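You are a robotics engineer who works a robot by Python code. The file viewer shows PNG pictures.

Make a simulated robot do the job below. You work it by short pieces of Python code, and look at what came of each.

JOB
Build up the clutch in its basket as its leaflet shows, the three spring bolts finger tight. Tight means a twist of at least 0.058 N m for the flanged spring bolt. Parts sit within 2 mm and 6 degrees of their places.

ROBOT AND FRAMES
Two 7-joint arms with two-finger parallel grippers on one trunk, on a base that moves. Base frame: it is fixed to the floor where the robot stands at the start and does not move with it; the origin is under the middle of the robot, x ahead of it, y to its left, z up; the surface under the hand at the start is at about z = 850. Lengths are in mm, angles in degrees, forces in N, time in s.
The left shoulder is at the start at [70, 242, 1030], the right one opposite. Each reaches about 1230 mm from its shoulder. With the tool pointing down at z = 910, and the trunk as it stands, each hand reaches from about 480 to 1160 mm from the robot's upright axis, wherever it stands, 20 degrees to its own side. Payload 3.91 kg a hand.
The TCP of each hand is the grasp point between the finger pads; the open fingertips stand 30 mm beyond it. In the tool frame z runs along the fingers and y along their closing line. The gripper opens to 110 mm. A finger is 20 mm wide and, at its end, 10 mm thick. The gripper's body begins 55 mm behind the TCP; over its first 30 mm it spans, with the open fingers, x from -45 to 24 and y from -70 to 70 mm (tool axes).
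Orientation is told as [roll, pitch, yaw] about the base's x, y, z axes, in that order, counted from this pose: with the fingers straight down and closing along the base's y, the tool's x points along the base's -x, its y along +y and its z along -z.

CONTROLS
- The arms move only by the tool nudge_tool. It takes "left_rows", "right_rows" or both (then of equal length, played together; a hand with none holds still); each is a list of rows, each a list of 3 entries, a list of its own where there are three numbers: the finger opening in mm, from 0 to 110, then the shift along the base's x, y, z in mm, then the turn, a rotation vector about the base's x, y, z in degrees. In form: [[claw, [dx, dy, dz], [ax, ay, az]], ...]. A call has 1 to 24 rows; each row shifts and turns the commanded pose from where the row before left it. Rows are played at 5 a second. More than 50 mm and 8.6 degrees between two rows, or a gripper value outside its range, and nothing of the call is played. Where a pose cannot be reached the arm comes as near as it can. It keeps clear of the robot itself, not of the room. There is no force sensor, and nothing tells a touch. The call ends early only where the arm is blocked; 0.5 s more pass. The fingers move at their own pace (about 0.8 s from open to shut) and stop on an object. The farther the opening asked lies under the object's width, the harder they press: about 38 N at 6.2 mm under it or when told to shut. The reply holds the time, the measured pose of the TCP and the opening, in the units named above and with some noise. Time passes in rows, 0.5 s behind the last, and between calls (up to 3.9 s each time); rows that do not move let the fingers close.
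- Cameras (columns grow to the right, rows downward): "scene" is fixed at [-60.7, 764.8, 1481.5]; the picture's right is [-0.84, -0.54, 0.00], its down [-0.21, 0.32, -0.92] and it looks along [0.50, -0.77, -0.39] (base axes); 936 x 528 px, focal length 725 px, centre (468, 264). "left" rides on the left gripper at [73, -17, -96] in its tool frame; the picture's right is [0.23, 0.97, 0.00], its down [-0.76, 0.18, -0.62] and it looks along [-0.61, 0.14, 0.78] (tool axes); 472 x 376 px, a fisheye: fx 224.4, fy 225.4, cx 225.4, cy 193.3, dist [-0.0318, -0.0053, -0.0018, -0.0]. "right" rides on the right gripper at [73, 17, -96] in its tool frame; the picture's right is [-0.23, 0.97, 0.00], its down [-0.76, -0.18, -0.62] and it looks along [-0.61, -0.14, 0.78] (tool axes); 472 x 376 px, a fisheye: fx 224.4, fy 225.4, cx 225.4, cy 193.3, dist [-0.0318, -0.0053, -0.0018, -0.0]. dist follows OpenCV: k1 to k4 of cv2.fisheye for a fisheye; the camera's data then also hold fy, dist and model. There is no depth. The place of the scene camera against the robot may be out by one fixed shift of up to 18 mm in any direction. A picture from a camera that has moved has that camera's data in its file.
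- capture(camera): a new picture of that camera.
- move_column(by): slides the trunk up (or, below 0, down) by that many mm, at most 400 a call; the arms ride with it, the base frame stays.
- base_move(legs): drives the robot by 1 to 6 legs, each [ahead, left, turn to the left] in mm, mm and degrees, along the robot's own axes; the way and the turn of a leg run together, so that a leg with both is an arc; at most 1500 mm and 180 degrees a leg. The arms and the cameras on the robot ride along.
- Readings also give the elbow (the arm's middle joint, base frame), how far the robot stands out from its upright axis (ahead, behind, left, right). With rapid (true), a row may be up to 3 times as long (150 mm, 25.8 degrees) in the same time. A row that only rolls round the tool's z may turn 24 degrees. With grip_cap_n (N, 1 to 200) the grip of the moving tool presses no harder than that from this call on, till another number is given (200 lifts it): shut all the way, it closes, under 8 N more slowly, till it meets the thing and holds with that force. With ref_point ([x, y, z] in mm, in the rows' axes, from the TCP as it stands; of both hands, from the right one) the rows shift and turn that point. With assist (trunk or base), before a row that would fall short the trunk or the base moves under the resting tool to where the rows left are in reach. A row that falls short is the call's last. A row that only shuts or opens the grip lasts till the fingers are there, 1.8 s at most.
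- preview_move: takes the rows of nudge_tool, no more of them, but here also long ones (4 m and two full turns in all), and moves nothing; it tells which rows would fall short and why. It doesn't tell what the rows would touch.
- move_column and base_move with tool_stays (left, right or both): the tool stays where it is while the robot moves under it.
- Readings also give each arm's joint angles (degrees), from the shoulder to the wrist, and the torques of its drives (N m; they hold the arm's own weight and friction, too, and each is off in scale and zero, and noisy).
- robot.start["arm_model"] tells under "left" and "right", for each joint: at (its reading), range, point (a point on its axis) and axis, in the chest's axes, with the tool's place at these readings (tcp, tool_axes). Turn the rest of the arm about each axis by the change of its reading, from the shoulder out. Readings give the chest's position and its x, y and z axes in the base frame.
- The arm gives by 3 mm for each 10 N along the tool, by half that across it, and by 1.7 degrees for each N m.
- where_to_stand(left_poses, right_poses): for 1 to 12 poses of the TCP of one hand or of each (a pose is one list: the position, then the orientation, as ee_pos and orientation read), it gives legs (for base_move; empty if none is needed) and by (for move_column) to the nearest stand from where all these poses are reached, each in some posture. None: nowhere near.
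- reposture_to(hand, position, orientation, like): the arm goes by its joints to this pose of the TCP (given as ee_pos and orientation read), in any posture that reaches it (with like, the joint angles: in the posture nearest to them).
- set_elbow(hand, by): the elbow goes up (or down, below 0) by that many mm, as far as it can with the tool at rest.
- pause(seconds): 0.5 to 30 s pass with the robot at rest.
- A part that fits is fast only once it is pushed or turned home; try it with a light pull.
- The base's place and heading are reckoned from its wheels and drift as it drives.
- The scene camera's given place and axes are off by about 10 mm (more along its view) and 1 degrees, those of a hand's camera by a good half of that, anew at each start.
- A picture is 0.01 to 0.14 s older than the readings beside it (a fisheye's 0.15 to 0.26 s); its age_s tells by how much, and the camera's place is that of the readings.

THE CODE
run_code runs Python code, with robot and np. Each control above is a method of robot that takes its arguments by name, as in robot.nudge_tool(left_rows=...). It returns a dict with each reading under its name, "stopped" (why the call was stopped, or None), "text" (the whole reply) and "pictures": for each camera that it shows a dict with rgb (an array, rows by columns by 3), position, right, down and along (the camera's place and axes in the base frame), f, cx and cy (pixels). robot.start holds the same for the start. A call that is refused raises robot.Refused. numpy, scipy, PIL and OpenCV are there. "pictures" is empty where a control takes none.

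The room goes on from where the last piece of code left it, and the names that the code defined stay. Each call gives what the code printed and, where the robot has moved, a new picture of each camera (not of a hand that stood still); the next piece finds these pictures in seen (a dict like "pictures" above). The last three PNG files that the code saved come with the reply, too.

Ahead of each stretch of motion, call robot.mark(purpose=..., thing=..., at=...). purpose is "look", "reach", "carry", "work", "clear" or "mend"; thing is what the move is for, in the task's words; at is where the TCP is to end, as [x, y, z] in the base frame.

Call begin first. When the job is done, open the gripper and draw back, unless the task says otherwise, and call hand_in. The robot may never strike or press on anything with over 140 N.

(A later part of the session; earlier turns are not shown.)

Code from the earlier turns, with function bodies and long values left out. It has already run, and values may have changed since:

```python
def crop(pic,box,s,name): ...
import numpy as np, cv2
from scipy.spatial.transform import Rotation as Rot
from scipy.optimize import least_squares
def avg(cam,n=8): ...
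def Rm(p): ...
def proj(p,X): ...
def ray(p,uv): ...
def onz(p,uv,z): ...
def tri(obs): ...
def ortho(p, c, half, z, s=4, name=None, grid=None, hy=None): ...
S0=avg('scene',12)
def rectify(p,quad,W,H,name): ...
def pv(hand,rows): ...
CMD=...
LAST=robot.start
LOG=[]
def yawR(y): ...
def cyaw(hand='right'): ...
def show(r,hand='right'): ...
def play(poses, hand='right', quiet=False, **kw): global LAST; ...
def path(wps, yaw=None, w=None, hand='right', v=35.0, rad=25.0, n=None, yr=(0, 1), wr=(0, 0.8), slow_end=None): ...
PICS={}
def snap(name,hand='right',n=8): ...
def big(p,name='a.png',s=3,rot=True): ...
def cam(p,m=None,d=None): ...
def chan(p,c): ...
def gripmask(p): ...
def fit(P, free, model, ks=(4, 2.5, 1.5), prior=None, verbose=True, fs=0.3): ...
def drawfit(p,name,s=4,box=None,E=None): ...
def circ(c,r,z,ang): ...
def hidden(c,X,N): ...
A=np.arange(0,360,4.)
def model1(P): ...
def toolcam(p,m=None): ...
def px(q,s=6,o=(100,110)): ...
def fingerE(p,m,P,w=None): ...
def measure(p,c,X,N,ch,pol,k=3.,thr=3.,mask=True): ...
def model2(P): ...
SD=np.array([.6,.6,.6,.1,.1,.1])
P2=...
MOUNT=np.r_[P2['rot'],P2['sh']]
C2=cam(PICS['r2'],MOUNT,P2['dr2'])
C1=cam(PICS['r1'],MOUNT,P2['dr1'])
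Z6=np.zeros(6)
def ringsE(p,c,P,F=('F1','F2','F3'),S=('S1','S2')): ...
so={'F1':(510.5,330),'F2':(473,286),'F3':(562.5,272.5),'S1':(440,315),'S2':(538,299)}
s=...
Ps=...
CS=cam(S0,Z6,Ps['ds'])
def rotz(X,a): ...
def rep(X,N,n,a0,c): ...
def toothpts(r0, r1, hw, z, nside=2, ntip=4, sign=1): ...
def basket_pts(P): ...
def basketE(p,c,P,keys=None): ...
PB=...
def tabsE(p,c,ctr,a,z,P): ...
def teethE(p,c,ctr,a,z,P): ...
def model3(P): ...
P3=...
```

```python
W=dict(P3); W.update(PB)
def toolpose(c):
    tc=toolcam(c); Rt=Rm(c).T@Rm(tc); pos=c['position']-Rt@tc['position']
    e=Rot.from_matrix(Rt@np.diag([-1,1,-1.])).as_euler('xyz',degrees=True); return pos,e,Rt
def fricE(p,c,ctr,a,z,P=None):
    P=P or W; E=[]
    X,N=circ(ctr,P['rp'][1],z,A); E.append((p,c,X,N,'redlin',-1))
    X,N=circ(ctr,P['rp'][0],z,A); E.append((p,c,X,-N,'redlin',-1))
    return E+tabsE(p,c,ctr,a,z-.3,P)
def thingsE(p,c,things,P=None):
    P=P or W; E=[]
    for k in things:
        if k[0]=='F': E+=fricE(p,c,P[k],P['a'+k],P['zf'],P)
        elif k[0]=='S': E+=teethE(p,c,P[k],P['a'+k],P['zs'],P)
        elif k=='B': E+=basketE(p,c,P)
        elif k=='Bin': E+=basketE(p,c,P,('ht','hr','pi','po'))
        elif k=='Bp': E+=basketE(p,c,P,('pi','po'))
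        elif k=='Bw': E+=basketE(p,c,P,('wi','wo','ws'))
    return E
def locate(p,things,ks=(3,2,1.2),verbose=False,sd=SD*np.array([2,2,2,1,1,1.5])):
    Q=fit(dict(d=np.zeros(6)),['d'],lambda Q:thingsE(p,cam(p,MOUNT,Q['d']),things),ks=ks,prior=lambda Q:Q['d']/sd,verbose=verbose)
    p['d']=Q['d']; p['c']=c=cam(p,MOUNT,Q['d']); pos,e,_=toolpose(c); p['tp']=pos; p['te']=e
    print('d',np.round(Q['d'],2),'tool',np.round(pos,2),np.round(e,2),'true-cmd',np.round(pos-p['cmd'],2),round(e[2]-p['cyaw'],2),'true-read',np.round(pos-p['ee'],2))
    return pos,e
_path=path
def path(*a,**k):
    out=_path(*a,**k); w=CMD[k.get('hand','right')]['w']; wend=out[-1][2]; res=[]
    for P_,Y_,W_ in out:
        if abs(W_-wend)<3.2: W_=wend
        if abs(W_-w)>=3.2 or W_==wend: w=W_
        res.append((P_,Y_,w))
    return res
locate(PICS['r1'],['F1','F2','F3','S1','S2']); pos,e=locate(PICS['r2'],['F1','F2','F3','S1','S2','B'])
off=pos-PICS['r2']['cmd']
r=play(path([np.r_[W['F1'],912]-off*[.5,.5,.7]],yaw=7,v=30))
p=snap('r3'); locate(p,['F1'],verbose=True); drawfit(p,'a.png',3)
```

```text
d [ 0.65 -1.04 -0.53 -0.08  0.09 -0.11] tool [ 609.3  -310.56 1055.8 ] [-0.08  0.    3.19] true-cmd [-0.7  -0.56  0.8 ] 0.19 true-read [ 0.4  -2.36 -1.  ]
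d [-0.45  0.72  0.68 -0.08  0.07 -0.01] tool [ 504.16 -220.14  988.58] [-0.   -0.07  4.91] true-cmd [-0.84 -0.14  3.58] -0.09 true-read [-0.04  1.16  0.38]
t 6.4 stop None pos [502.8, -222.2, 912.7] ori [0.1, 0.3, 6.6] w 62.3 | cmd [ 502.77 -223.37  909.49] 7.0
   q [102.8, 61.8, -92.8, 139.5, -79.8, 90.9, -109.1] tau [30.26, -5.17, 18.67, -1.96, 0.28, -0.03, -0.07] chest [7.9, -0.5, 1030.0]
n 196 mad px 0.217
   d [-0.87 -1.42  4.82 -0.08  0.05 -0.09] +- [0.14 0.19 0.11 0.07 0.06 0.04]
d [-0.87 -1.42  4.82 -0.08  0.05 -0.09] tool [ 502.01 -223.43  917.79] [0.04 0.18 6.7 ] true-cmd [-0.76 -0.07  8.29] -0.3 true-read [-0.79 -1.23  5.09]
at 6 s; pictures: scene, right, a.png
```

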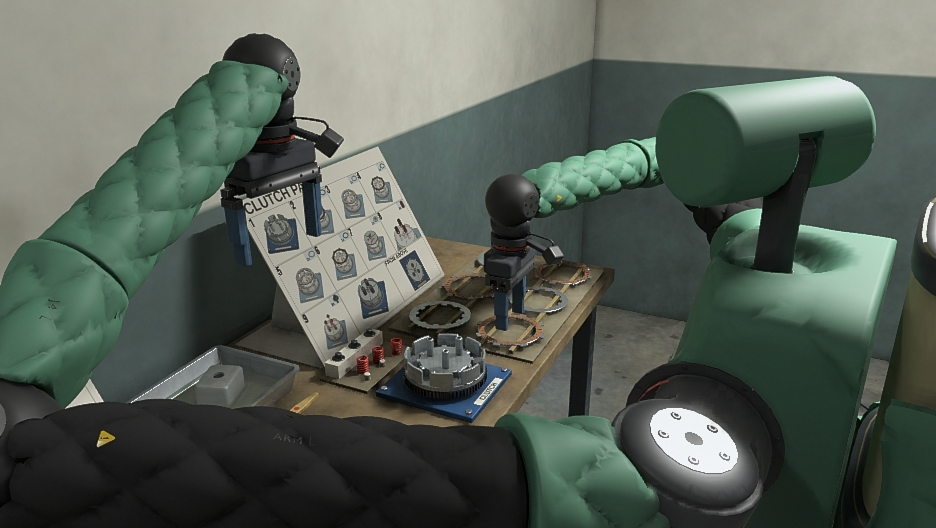

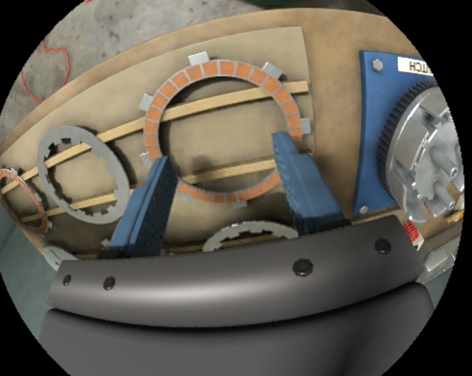

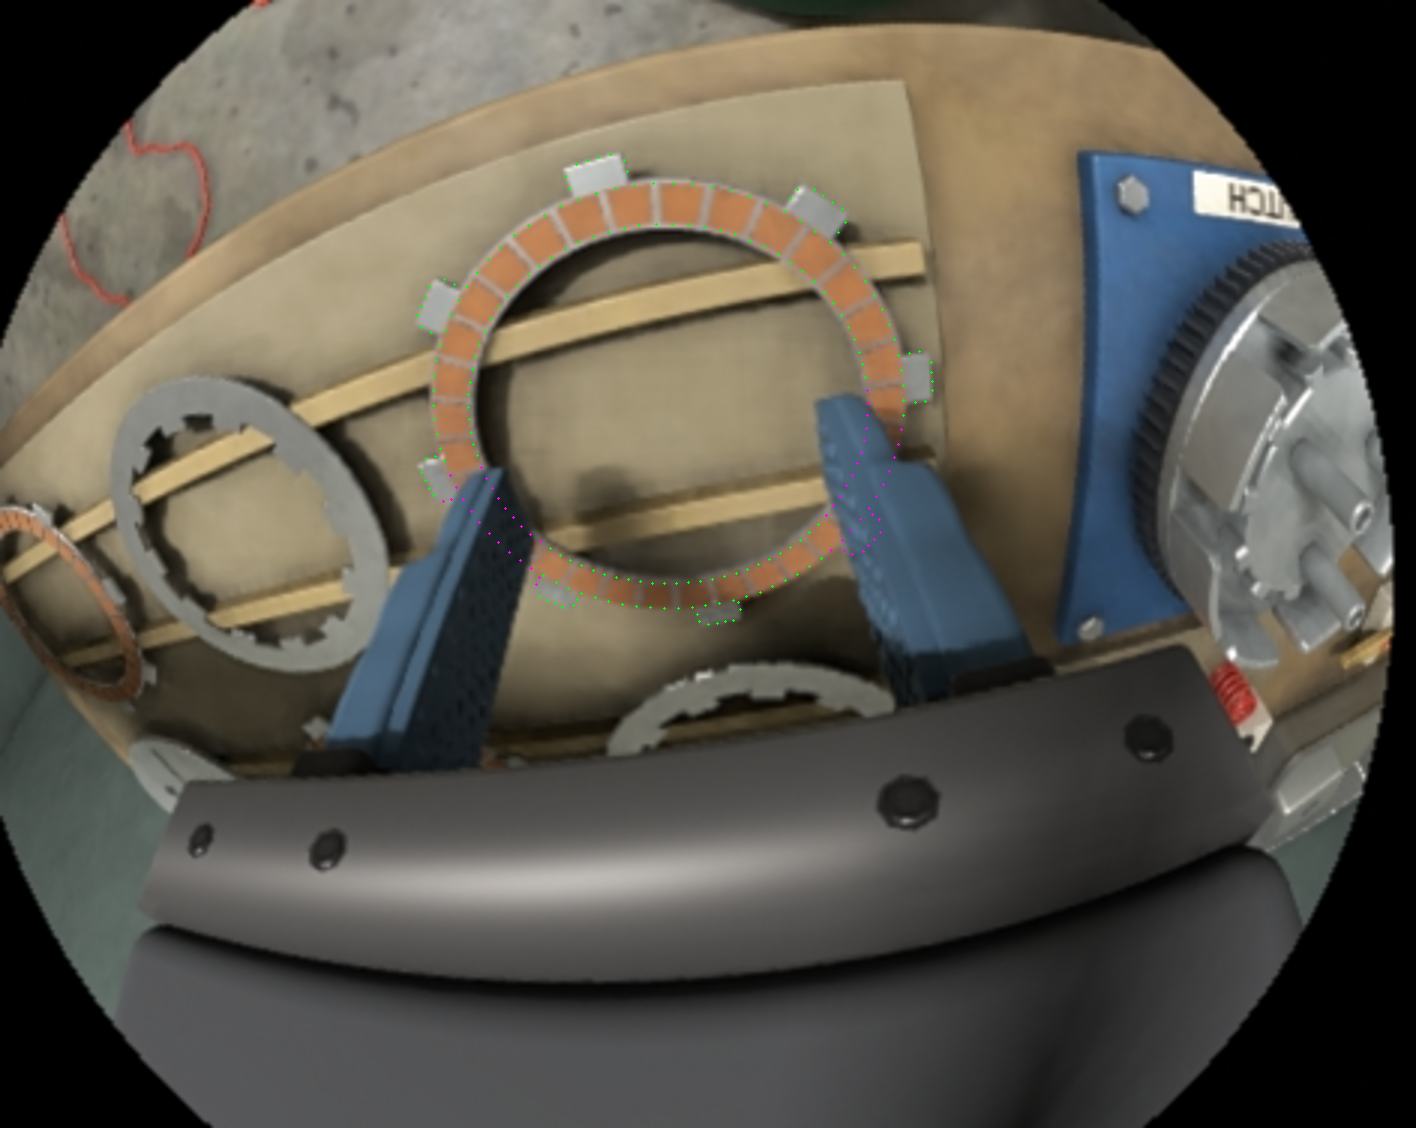

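```python
r=robot.capture(camera='right'); print({k:v for k,v in r.items() if k!='pictures'}); q=r['pictures']['right']; print(q['position'],q['age_s'],PICS['r3']['position'],PICS['r3']['age_s'],seen['right']['position'],seen['right']['age_s'])
p=snap('r3b'); locate(p,['F1'],verbose=True); print(np.abs(p['rgbf']-PICS['r3']['rgbf']).mean(),np.abs(p['rgbf']-seen['right']['rgb']).mean())
```

```text
{'stopped': None, 'text': 'taken', 'taken': ''}
[ 428.7 -213.7 1009.2] 0.22 [ 428.7 -213.7 1009.2] 0.22 [ 428.7 -213.7 1009.2] 0.22
n 196 mad px 0.212
   d [-0.89 -1.45  4.81 -0.07  0.04 -0.08] +- [0.14 0.19 0.11 0.07 0.06 0.04]
d [-0.89 -1.45  4.81 -0.07  0.04 -0.08] tool [ 502.   -223.44  917.78] [0.05 0.17 6.71] true-cmd [-0.77 -0.07  8.29] -0.29 true-read [-0.8  -1.24  5.08]
4.7356622922677 1.8097380619665826
at 6 s; pictures: none, as the robot has not moved
```

```python
def rest(t=.5,hand='right'):
    global LAST
    LAST=robot.pause(seconds=t); LOG.append(LAST); show(LAST,hand); return LAST
rest(.6); p=snap('r3c'); locate(p,['F1'],verbose=True); print(p['position'])
rest(.5); p=snap('r3d'); locate(p,['F1'],verbose=True); print(p['position'])
```

```text
t 7.0 stop None pos [502.1, -222.9, 912.7] ori [0.1, 0.2, 6.6] w 62.3 | cmd [ 502.77 -223.37  909.49] 7.0
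   q [102.8, 61.9, -92.8, 139.6, -79.9, 90.9, -109.1] tau [29.11, -4.96, 18.27, -1.4, 0.2, -0.02, 0.07] chest [7.7, -0.4, 1030.0]
n 194 mad px 0.241
   d [ 0.4  -0.4   0.68 -0.    0.02  0.  ] +- [0.14 0.17 0.12 0.06 0.06 0.04]
d [ 0.4  -0.4   0.68 -0.    0.02  0.  ] tool [ 502.29 -223.67  913.52] [0.08 0.11 6.69] true-cmd [-0.48 -0.31  4.03] -0.31 true-read [ 0.19 -0.77  0.82]
[ 427.6 -215.  1009. ]
t 7.5 stop None pos [502.2, -222.9, 912.8] ori [0.1, 0.2, 6.6] w 62.3 | cmd [ 502.77 -223.37  909.49] 7.0
   q [102.8, 61.9, -92.8, 139.6, -79.9, 90.9, -109.1] tau [29.24, -5.39, 16.91, -2.54, 0.21, -0.09, -0.02] chest [7.7, -0.4, 1030.0]
n 193 mad px 0.22
   d [-0.06 -0.67  0.24 -0.02  0.03  0.02] +- [0.13 0.16 0.11 0.06 0.05 0.04]
d [-0.06 -0.67  0.24 -0.02  0.03  0.02] tool [ 501.9  -223.86  913.16] [0.06 0.13 6.7 ] true-cmd [-0.87 -0.49  3.66] -0.3 true-read [-0.3  -0.96  0.36]
[ 427.7 -214.9 1009.1]
at 8 s; pictures: scene
```

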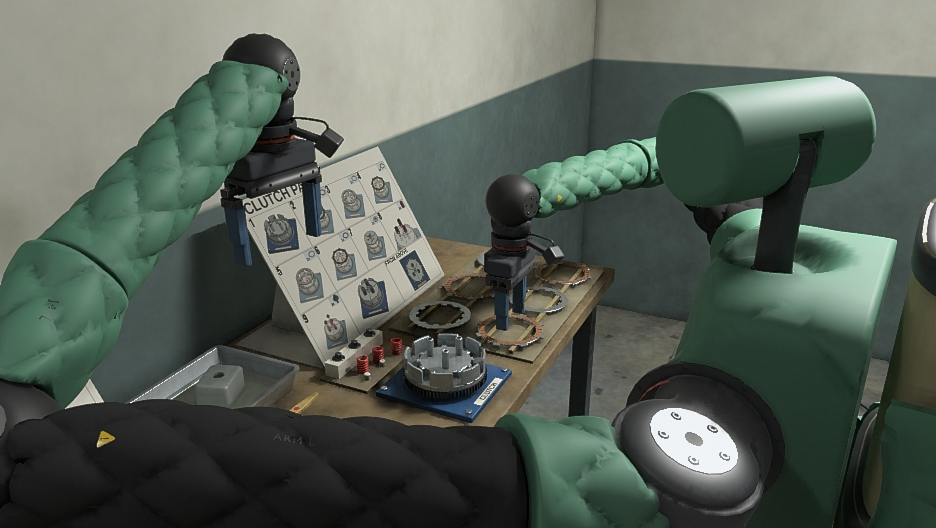

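```python
VIEWS={'r0':(['F2','S1'],np.array([.3,.3,.3,.08,.08,.08])),'r1':(['F1','F2','F3','S1','S2'],np.array([4,4,4,.2,.2,.3])),'r2':(['F1','F2','F3','S1','S2','B'],np.array([4,4,4,.2,.2,.3])),'r3d':(['F1','S2','F3'],np.array([.3,.3,.3,.08,.08,.08]))}
def modelG(P):
    E=[]; m=np.r_[P['rot'],P['sh']]
    for nm,(th,sd) in VIEWS.items():
        p=PICS[nm]; E+=thingsE(p,cam(p,m,P['d'+nm]),th,P)
        if nm in('r0','r1','r2'): E+=fingerE(p,m,P,p['w']+P['dw'][int(nm[1])])
    return E+thingsE(S0,cam(S0,Z6,P['ds']),['F1','F2','F3','S1','S2','B'],P)
import time; t=time.time()
G=dict(W,dr3d=PICS['r3d']['d'],ds=Ps['ds'])
fr=['F1','F2','F3','S1','S2','B','rp','zf','rs','zs','rot','sh','hw','w0','dw','ds','rt','rk','rw','zw','rh','zh','zp','rpost','aB','aH','aP','aF1','aF2','aF3','aS1','aS2']+['d'+k for k in VIEWS]
G=fit(G,fr,modelG,ks=(1.5,),prior=lambda Q:np.concatenate([Q['d'+k]/v[1] for k,v in VIEWS.items()]+[Q['dw']/.2,Q['ds']/np.array([15,15,15,1,1,1])]))
print(time.time()-t)
```

```text
n 4437 mad px 0.254
   F1 [ 502.58 -222.96] +- [0.44 0.26]
   F2 [ 658.63 -345.53] +- [0.5  0.29]
   F3 [ 536.61 -502.63] +- [0.53 0.38]
   S1 [ 641.73 -206.11] +- [0.48 0.3 ]
   S2 [ 519.62 -362.1 ] +- [0.46 0.28]
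   B [509.15 -30.34] +- [0.51 0.39]
   rp [47.   55.93] +- [0.06 0.07]
   zf 864.74 +- [0.74]
   rs 56.73 +- [0.07]
   zs 863.16 +- [0.74]
   rot [0.97 0.11 0.  ] +- [0.06 0.05 0.03]
   sh [ 2.71 -0.22 10.99] +- [0.12 0.16 0.72]
   hw 9.59 +- [0.06]
   w0 0.8 +- [0.47]
   dw [-0.03  0.1  -0.06] +- [0.17 0.12 0.16]
   ds [  7.66   9.95 -15.03   0.15  -0.08  -0.27] +- [1.6  1.43 0.99 0.02 0.02 0.07]
   rt [58.83 63.25] +- [38.36  0.08]
   rk [44.75 40.66] +- [0.07 0.06]
   rw [59.25 62.6 ] +- [0.09 0.1 ]
   zw 906.46 +- [0.72]
   rh [40.   43.89] +- [0.08 0.08]
   zh 895.29 +- [0.73]
   zp 925.08 +- [0.72]
   rpost 26.02 +- [0.07]
   aB 7.0 +- [0.1]
   aH 6.96 +- [0.12]
   aP 7.04 +- [0.15]
   aF1 6.9 +- [0.07]
   aF2 -15.97 +- [0.1]
   aF3 5.81 +- [0.12]
   aS1 -4.94 +- [0.13]
   aS2 3.21 +- [0.09]
   dr0 [-0.05 -0.02 -0.06 -0.03  0.03  0.13] +- [0.25 0.24 0.25 0.05 0.06 0.08]
   dr1 [ 1.1  -0.62 -0.27 -0.1   0.14 -0.17] +- [0.36 0.29 0.26 0.05 0.07 0.06]
   dr2 [-0.08  1.27  0.98 -0.07  0.15 -0.07] +- [0.3  0.26 0.26 0.04 0.07 0.06]
   dr3d [ 0.04  0.01  0.06 -0.07  0.05 -0.03] +- [0.25 0.24 0.25 0.04 0.06 0.06]
56.06675887107849
at 8 s; pictures: none, as the robot has not moved
```

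```python
G['rt']=np.array([56.5,63.2]); W=dict(G); MOUNT=np.r_[G['rot'],G['sh']]; CS=cam(S0,Z6,G['ds'])
for p_ in PICS.values(): p_.pop('gm',None)
pos,e=locate(PICS['r3d'],['F1'])
def hold(n=1,w=None,hand='right'):
    c=CMD[hand]; return [(c['p'].copy(),cyaw(hand),c['w'] if w is None else w)]*n
def then(seq,n=1,w=None):
    return seq+[(seq[-1][0],seq[-1][1],seq[-1][2] if w is None else w)]*n
tgt=np.r_[W['F1'],888.]-(pos-CMD['right']['p'])
r=play(then(then(path([tgt],v=10),1),3,w=76))
p=snap('g1'); locate(p,['F1']); big(p)
```

```text
d [ 0.08 -0.13  0.08 -0.01  0.05 -0.03] tool [ 502.   -223.36  912.98] [0.08 0.15 6.65] true-cmd [-0.77  0.    3.48] -0.35 true-read [-0.2  -0.46  0.18]
t 14.0 stop None pos [500.6, -221.2, 888.2] ori [0.1, 0.3, 7.2] w 71.6 | cmd [ 503.35 -222.97  884.52] 7.0
   q [101.5, 61.8, -95.0, 140.1, -82.7, 89.1, -109.3] tau [29.77, -3.17, 18.13, -1.47, 0.26, -0.2, 0.09] chest [7.7, -1.3, 1029.1]
d [-0.11 -1.64 -0.81  0.03  0.23 -0.1 ] tool [ 501.15 -223.05  886.99] [0.14 0.3  7.22] true-cmd [-2.2  -0.09  2.47] 0.22 true-read [ 0.55 -1.85 -1.21]
at 14 s; pictures: scene, right, a.png
```

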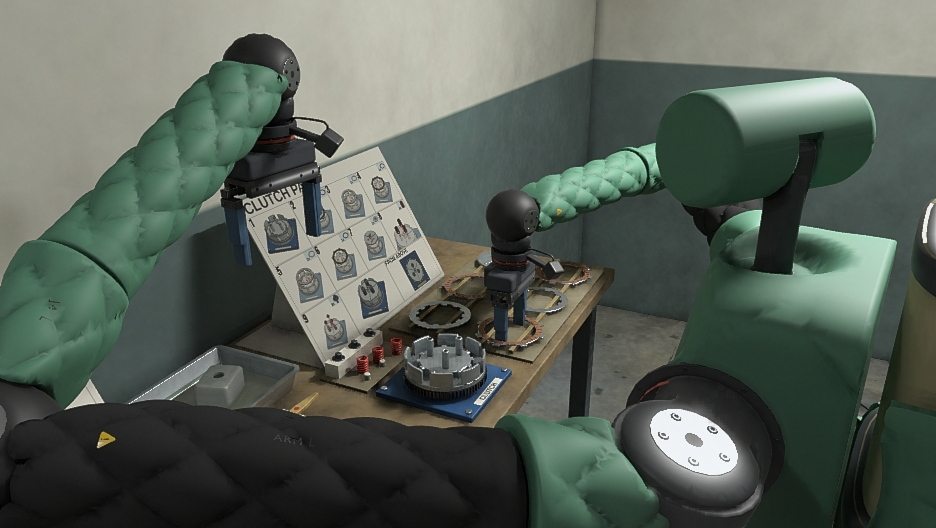

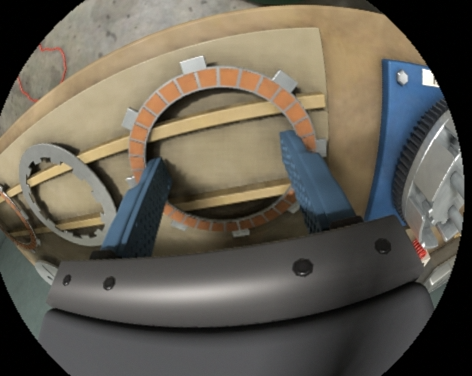

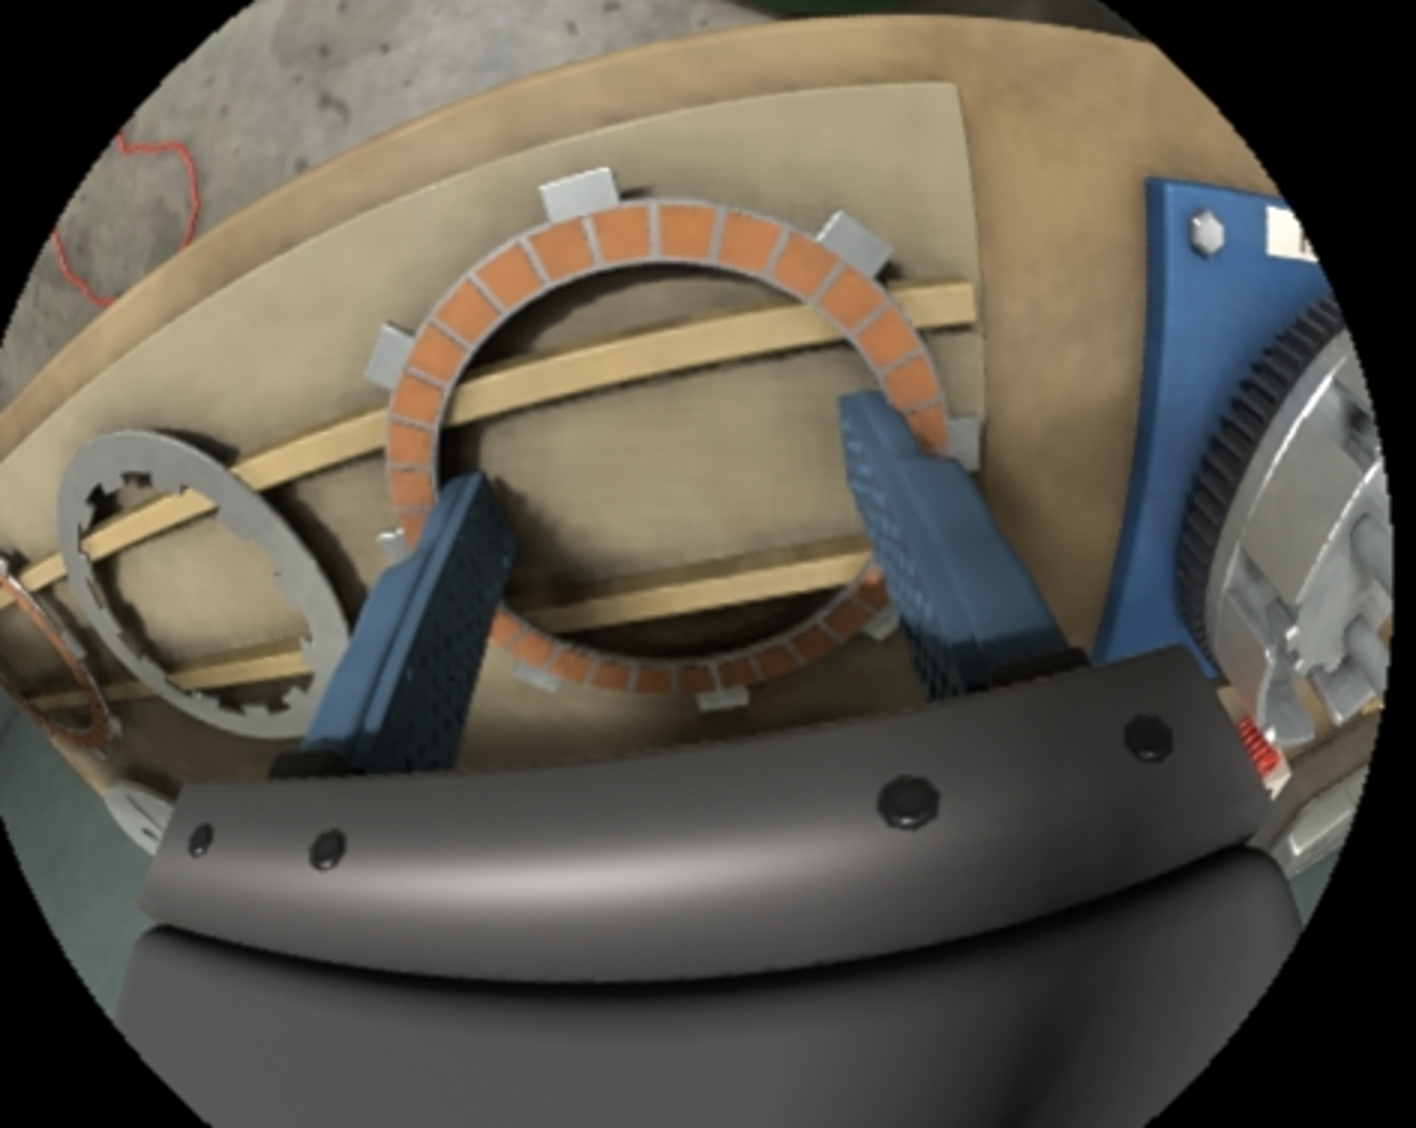

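```python
robot.mark(purpose='carry',thing='first friction plate',at=[509,-30,927])
c0=CMD['right']['p']; off=np.array([-1.2,0,3.])
B=np.r_[W['B']-[1.4,.2],0]
r=play(then(path([[c0[0],c0[1],975],B+[0,0,975]-off,B+[0,0,945]-off],yaw=7,rad=30,v=32),2))
p=snap('h1'); big(p)
def heldfit(p,kind,x0=None,ks=(3,2,1.2),verbose=True):
    # ring in a level frame that rides with the tool: x ahead, y left, z up, origin TCP
    tc=toolcam(p); D=np.diag([-1,1,-1.]); c0=dict(tc); c0['position']=D@tc['position']; c0['right'],c0['down'],c0['along']=Rm(tc)@D
    def mk(Q):
        R=Rot.from_rotvec([*Q['tilt'],0],degrees=True).as_matrix(); c=dict(c0); o=np.r_[Q['c'],Q['z']]
        c['position']=(c0['position']-o)@R; c['right'],c['down'],c['along']=Rm(c0)@R
        if kind=='F': return fricE(p,c,(0,0),Q['a'],0.)
        return [(e[0],e[1],e[2],e[3],'gray',0) for e in teethE(p,c,(0,0),Q['a'],0.,W)]
    Q=fit(x0,['c','z','a','tilt'],mk,ks=ks,verbose=verbose,prior=lambda Q:Q['tilt']/1.); return Q
H=heldfit(PICS['g1'],'F',dict(c=[1.4,0],z=-22.3,a=-.3,tilt=[0,0]))
H=heldfit(p,'F',H); drawfit(p,'b.png',3)
locate(p,['Bin'],verbose=True); drawfit(p,'c.png',5,(100,50,340,250))
```

```text
t 17.7 stop None pos [508.3, -28.8, 943.1] ori [0.1, 0.3, 7.2] w 71.6 | cmd [508.95 -30.54 942.  ] 7.0
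   q [105.5, 36.1, -91.3, 132.2, -75.7, 87.4, -91.6] tau [37.78, -1.59, 19.13, -4.7, 0.36, -0.11, 0.02] chest [8.9, 0.5, 1028.0]
n 176 mad px 0.208
   c [ 1.56 -0.15] +- [0.02 0.02]
   z -22.3 +- [0.05]
   a -0.3 +- [0.03]
   tilt [-0.21 -0.41] +- [0.07 0.06]
n 155 mad px 0.187
   c [ 1.56 -0.14] +- [0.02 0.03]
   z -22.26 +- [0.05]
   a -0.43 +- [0.05]
   tilt [-0.39 -0.19] +- [0.07 0.06]
n 136 mad px 0.499
   d [-0.04  0.28 -1.36  0.09  0.03  0.22] +- [0.3  0.46 0.29 0.16 0.13 0.16]
d [-0.04  0.28 -1.36  0.09  0.03  0.22] tool [508.35 -29.49 941.91] [0.19 0.21 7.37] true-cmd [-0.6   1.05 -0.09] 0.37 true-read [ 0.05 -0.69 -1.19]
at 18 s; pictures: scene, right, a.png, b.png, c.png
```

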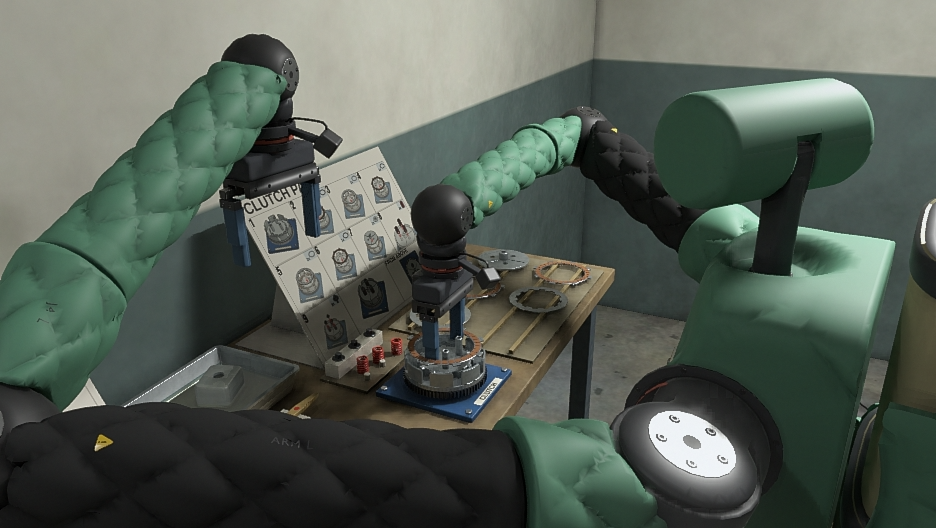

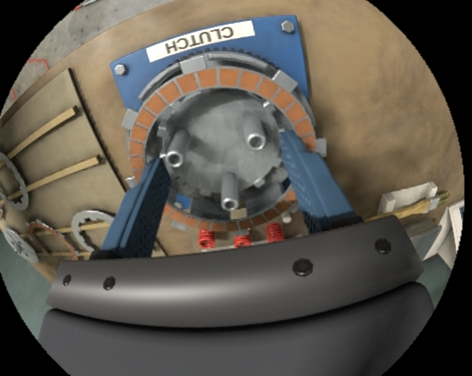

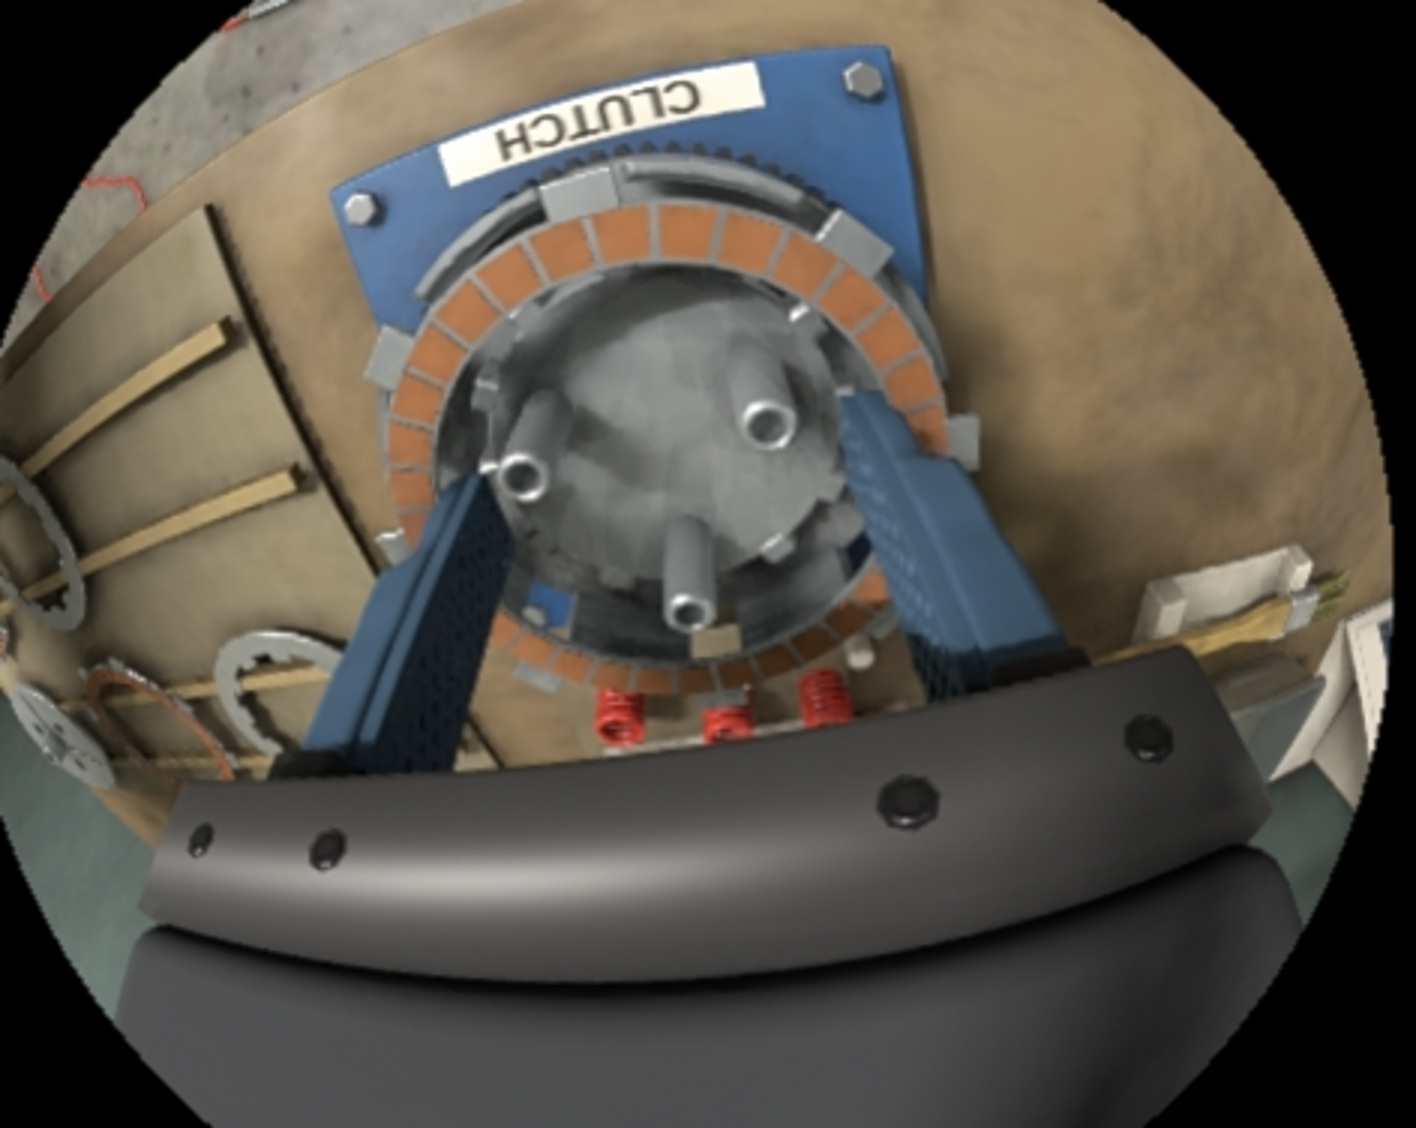

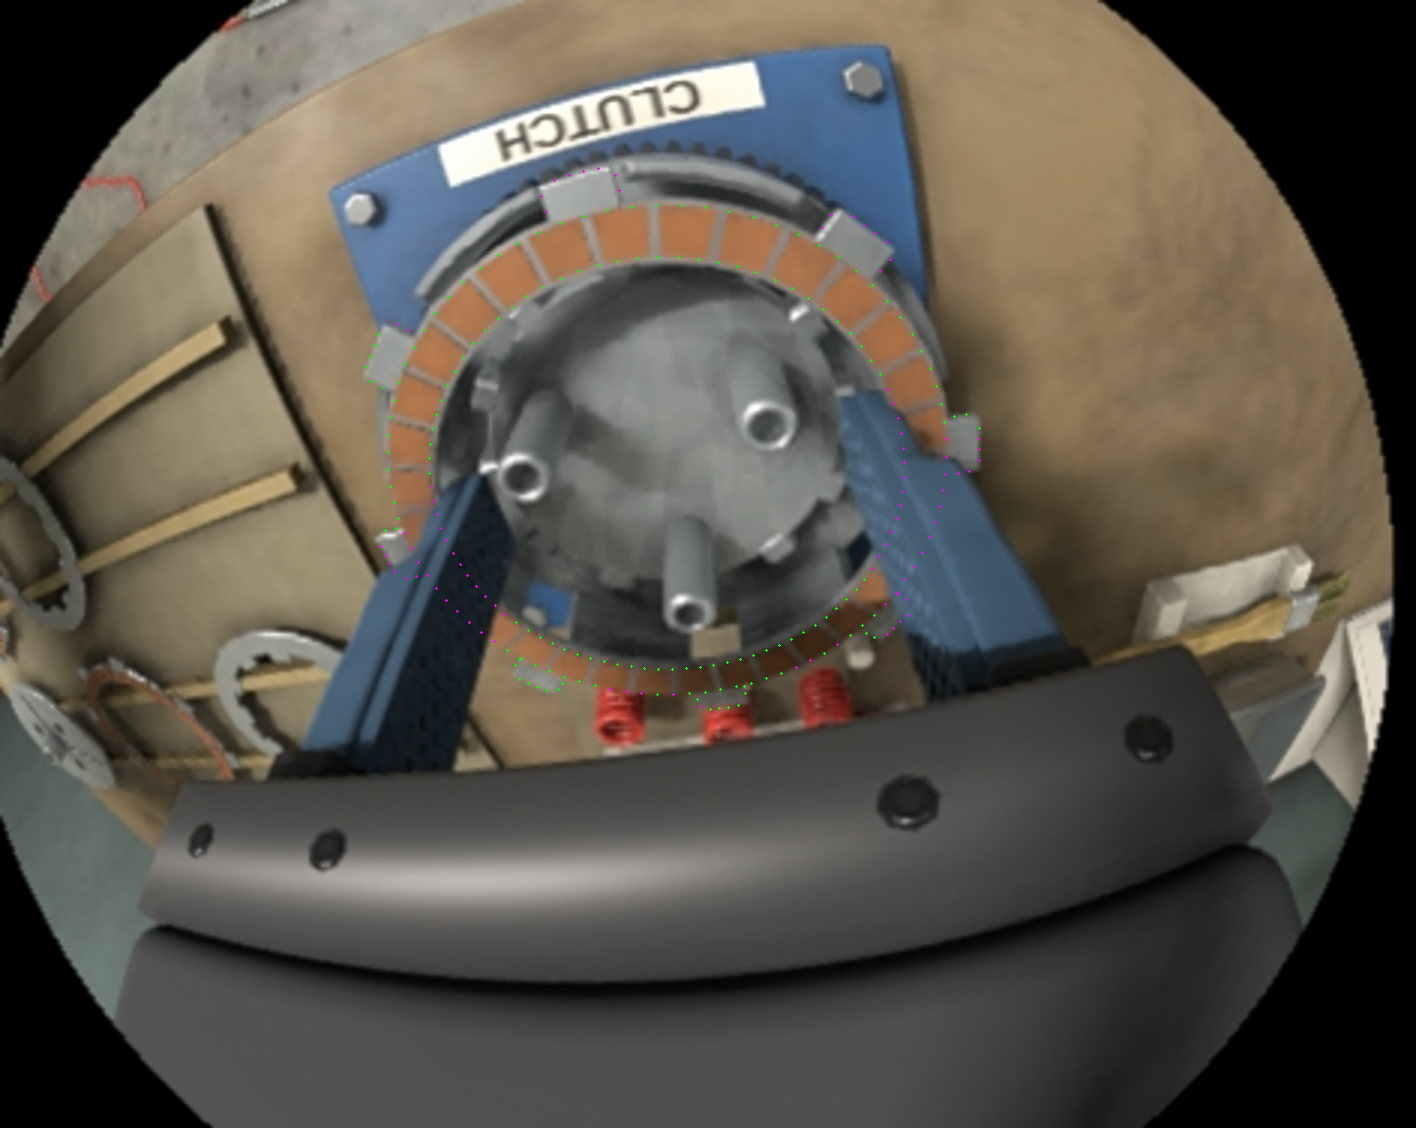

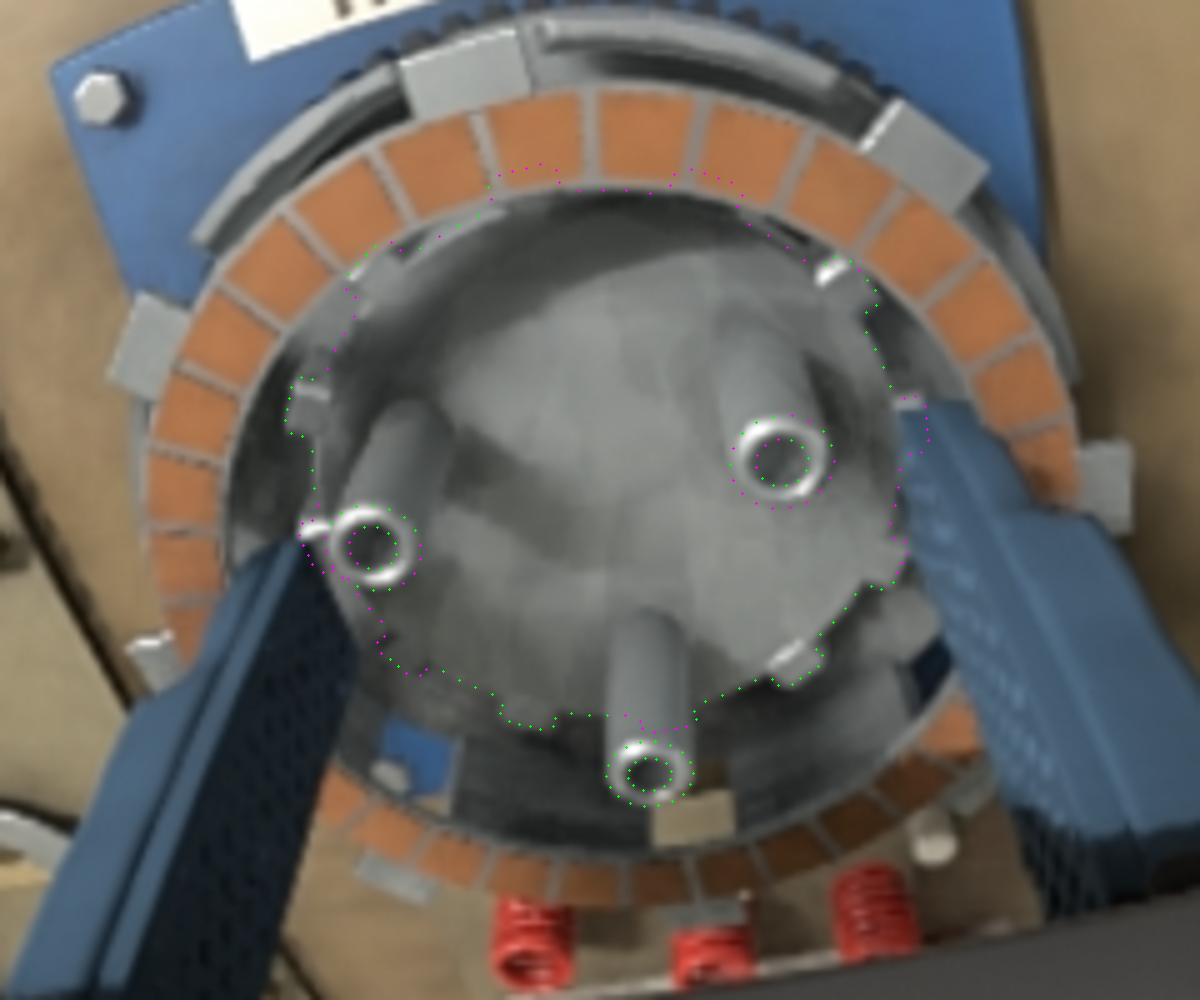

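```python
def rectE(p,c,P,r,z,ch,pol,sides='nlr',n=14,span=(.08,.92)):
    # r=[x0,x1,y0,y1] in basket axes
    t=np.linspace(*span,n); X=[];N=[]
    if 'n' in sides: X+=[[r[0],r[2]+(r[3]-r[2])*u,z] for u in t]; N+=[[-1,0,0.]]*n
    if 'f' in sides: X+=[[r[1],r[2]+(r[3]-r[2])*u,z] for u in t]; N+=[[1,0,0.]]*n
    if 'r' in sides: X+=[[r[0]+(r[1]-r[0])*u,r[2],z] for u in t]; N+=[[0,-1,0.]]*n
    if 'l' in sides: X+=[[r[0]+(r[1]-r[0])*u,r[3],z] for u in t]; N+=[[0,1,0.]]*n
    X,N=rep(np.array(X),np.array(N),1,P['aB'],P['B']); return X,N
def plateE(p,c,P):
    X,N=rectE(p,c,P,P['lab'],P['zb'],0,0,'nlrf',10); E=[(p,c,X,N,'gray',-1)]
    X,N=rectE(p,c,P,P['pl'],P['zb'],0,0,'lr',10,(.03,.35)); X2,N2=rectE(p,c,P,P['pl'],P['zb'],0,0,'n',20); X=np.r_[X,X2];N=np.r_[N,N2]
    E.append((p,c,X,N,'bluelin',-1,hidden(c,X,N))); return E
_thingsE=thingsE
def thingsE(p,c,things,P=None):
    P=P or W; return _thingsE(p,c,things,P)+(plateE(p,c,P) if 'Pl' in things else [])
ch1=PICS['h1']['c']
for q in ((440,146),(449,186),(765,105),(757,62),(332,191),(889,45)):
    X=onz(ch1,px(q,3,(0,0)),858.); print(np.round(rotz(X-np.r_[W['B'],0],-W['aB']),1))
```

```text
[-79.3 -39.4 858. ]
[-67.8 -40.3 858. ]
[-67.8  40.4 858. ]
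[-79.7  40.9 858. ]
[-80.2 -72.5 858. ]
[-81.5  74.6 858. ]
at 18 s; pictures: none, as the robot has not moved
```

```python
W.update(lab=np.array([-79.5,-67.8,-40.,40.5]),pl=np.array([-81.,81,-73,74]),zb=np.array(858.))
V2={'r2':(['F1','S1','S2','B','Pl'],np.array([4,4,4,.2,.2,.3])),'r3d':(['F1','S2','Pl'],np.array([.5,.5,.5,.08,.08,.08])),'h1':(['Bin','Pl'],np.array([.8,.8,.8,.08,.08,.08]))}
def modelH(P):
    E=[]
    for nm,(th,sd) in V2.items():
        p=PICS[nm]; E+=thingsE(p,cam(p,MOUNT,P['d'+nm]),th,P)
    return E+thingsE(S0,CS,['B','Pl'],P)
G2=fit(dict(W,dh1=PICS['h1']['d']),['lab','pl','zb','B','aB','aH','aP','zp','zh','rq','rpost','dh1','dr2','dr3d'],modelH,ks=(2.5,1.5),prior=lambda Q:np.concatenate([Q['d'+k]/v[1] for k,v in V2.items()]+[[Q['pl'][1]-81]]))
drawfit(PICS['h1'],'a.png',5,(100,0,340,250))
W=dict(G2); pos,e=locate(PICS['h1'],['Bin','Pl'],verbose=True)
```

```text
n 1845 mad px 0.268
   lab [-80.21 -67.66 -40.05  40.58] +- [0.08 0.08 0.1  0.12]
   pl [-82.    81.   -73.9   74.62] +- [0.1  0.89 0.14 0.13]
   zb 858.05 +- [0.08]
   B [509.17 -30.35] +- [0.05 0.05]
   aB 6.98 +- [0.06]
   aH 6.89 +- [0.08]
   aP 7.04 +- [0.08]
   zp 924.98 +- [0.07]
   zh 895.3 +- [0.06]
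   rq [3.11 5.06] +- [0.04 0.04]
   rpost 26.01 +- [0.04]
   dh1 [ 0.9   0.89 -1.02 -0.04  0.37  0.05] +- [0.2  0.16 0.13 0.06 0.07 0.05]
   dr2 [ 0.03  1.32  1.02 -0.08  0.18 -0.07] +- [0.14 0.1  0.08 0.02 0.04 0.02]
   dr3d [ 0.19 -0.05  0.15 -0.03  0.1  -0.06] +- [0.13 0.08 0.09 0.03 0.05 0.02]
n 236 mad px 0.289
   d [ 0.94  0.94 -1.02 -0.05  0.38  0.04] +- [0.15 0.15 0.06 0.05 0.05 0.05]
d [ 0.94  0.94 -1.02 -0.05  0.38  0.04] tool [508.76 -29.25 941.86] [0.1  0.58 7.19] true-cmd [-0.19  1.29 -0.14] 0.19 true-read [ 0.46 -0.45 -1.24]
at 18 s; pictures: a.png
```

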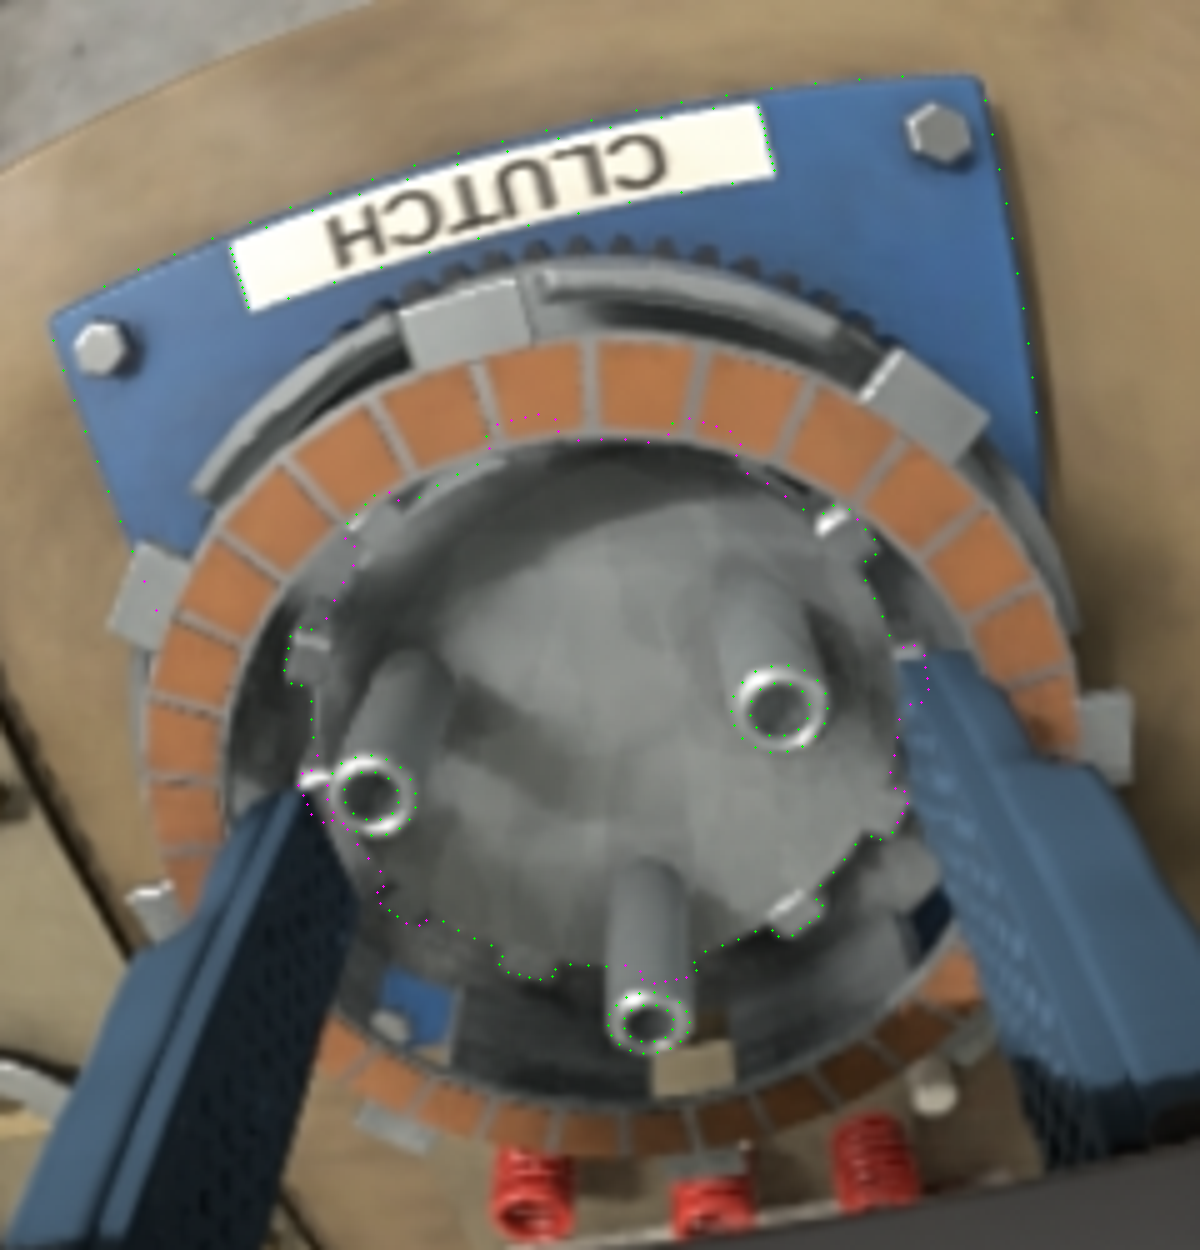

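```python
def ringworld(p,H):
    R=Rot.from_euler('xyz',p['te'],degrees=True); X=p['tp']+R.apply(np.r_[H['c'],H['z']]); a=p['te'][2]+H['a']
    tilt=(R*Rot.from_rotvec([*H['tilt'],0],degrees=True)).apply([0,0,1.])
    print('ring',np.round(X,2),'err',np.round(X[:2]-W['B'],2),'angle',round(float(a),2),'tilt',np.round(np.degrees(tilt[:2]),2)); return X,float(a)
X,a=ringworld(PICS['h1'],H)
tgt=CMD['right']['p']+np.r_[W['B']-X[:2],926.6-PICS['h1']['tp'][2]]
c0=CMD['right']['p']
r=play(then(path([[tgt[0],tgt[1],c0[2]-5],tgt],v=6,rad=3),2))
p=snap('i1'); H=heldfit(p,'F',H); locate(p,['Bin','Pl']); ringworld(p,H); big(p)
```

```text
ring [510.1  -29.18 919.59] err [0.93 1.16] angle 6.76 tilt [0.35 0.34]
t 19.0 stop None pos [507.3, -30.0, 929.5] ori [0.0, 0.3, 7.2] w 71.6 | cmd [508.02 -31.7  926.74] 7.0
   q [105.0, 36.1, -92.6, 132.7, -77.1, 86.4, -91.3] tau [38.76, -2.58, 18.61, -3.16, 0.17, -0.12, 0.13] chest [9.0, 0.5, 1028.4]
n 142 mad px 0.231
   c [ 1.53 -0.15] +- [0.02 0.03]
   z -22.0 +- [0.07]
   a -0.78 +- [0.13]
   tilt [-0.13 -0.17] +- [0.1  0.08]
d [ 0.21 -1.14 -0.67 -0.04  0.47 -0.01] tool [508.   -30.59 928.2 ] [0.09 0.61 7.15] true-cmd [-0.02  1.11  1.46] 0.15 true-read [ 0.7  -0.59 -1.3 ]
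ring [509.3  -30.54 906.18] err [ 0.13 -0.2 ] angle 6.37 tilt [0.42 0.1 ]
at 19 s; pictures: scene, right, a.png
```

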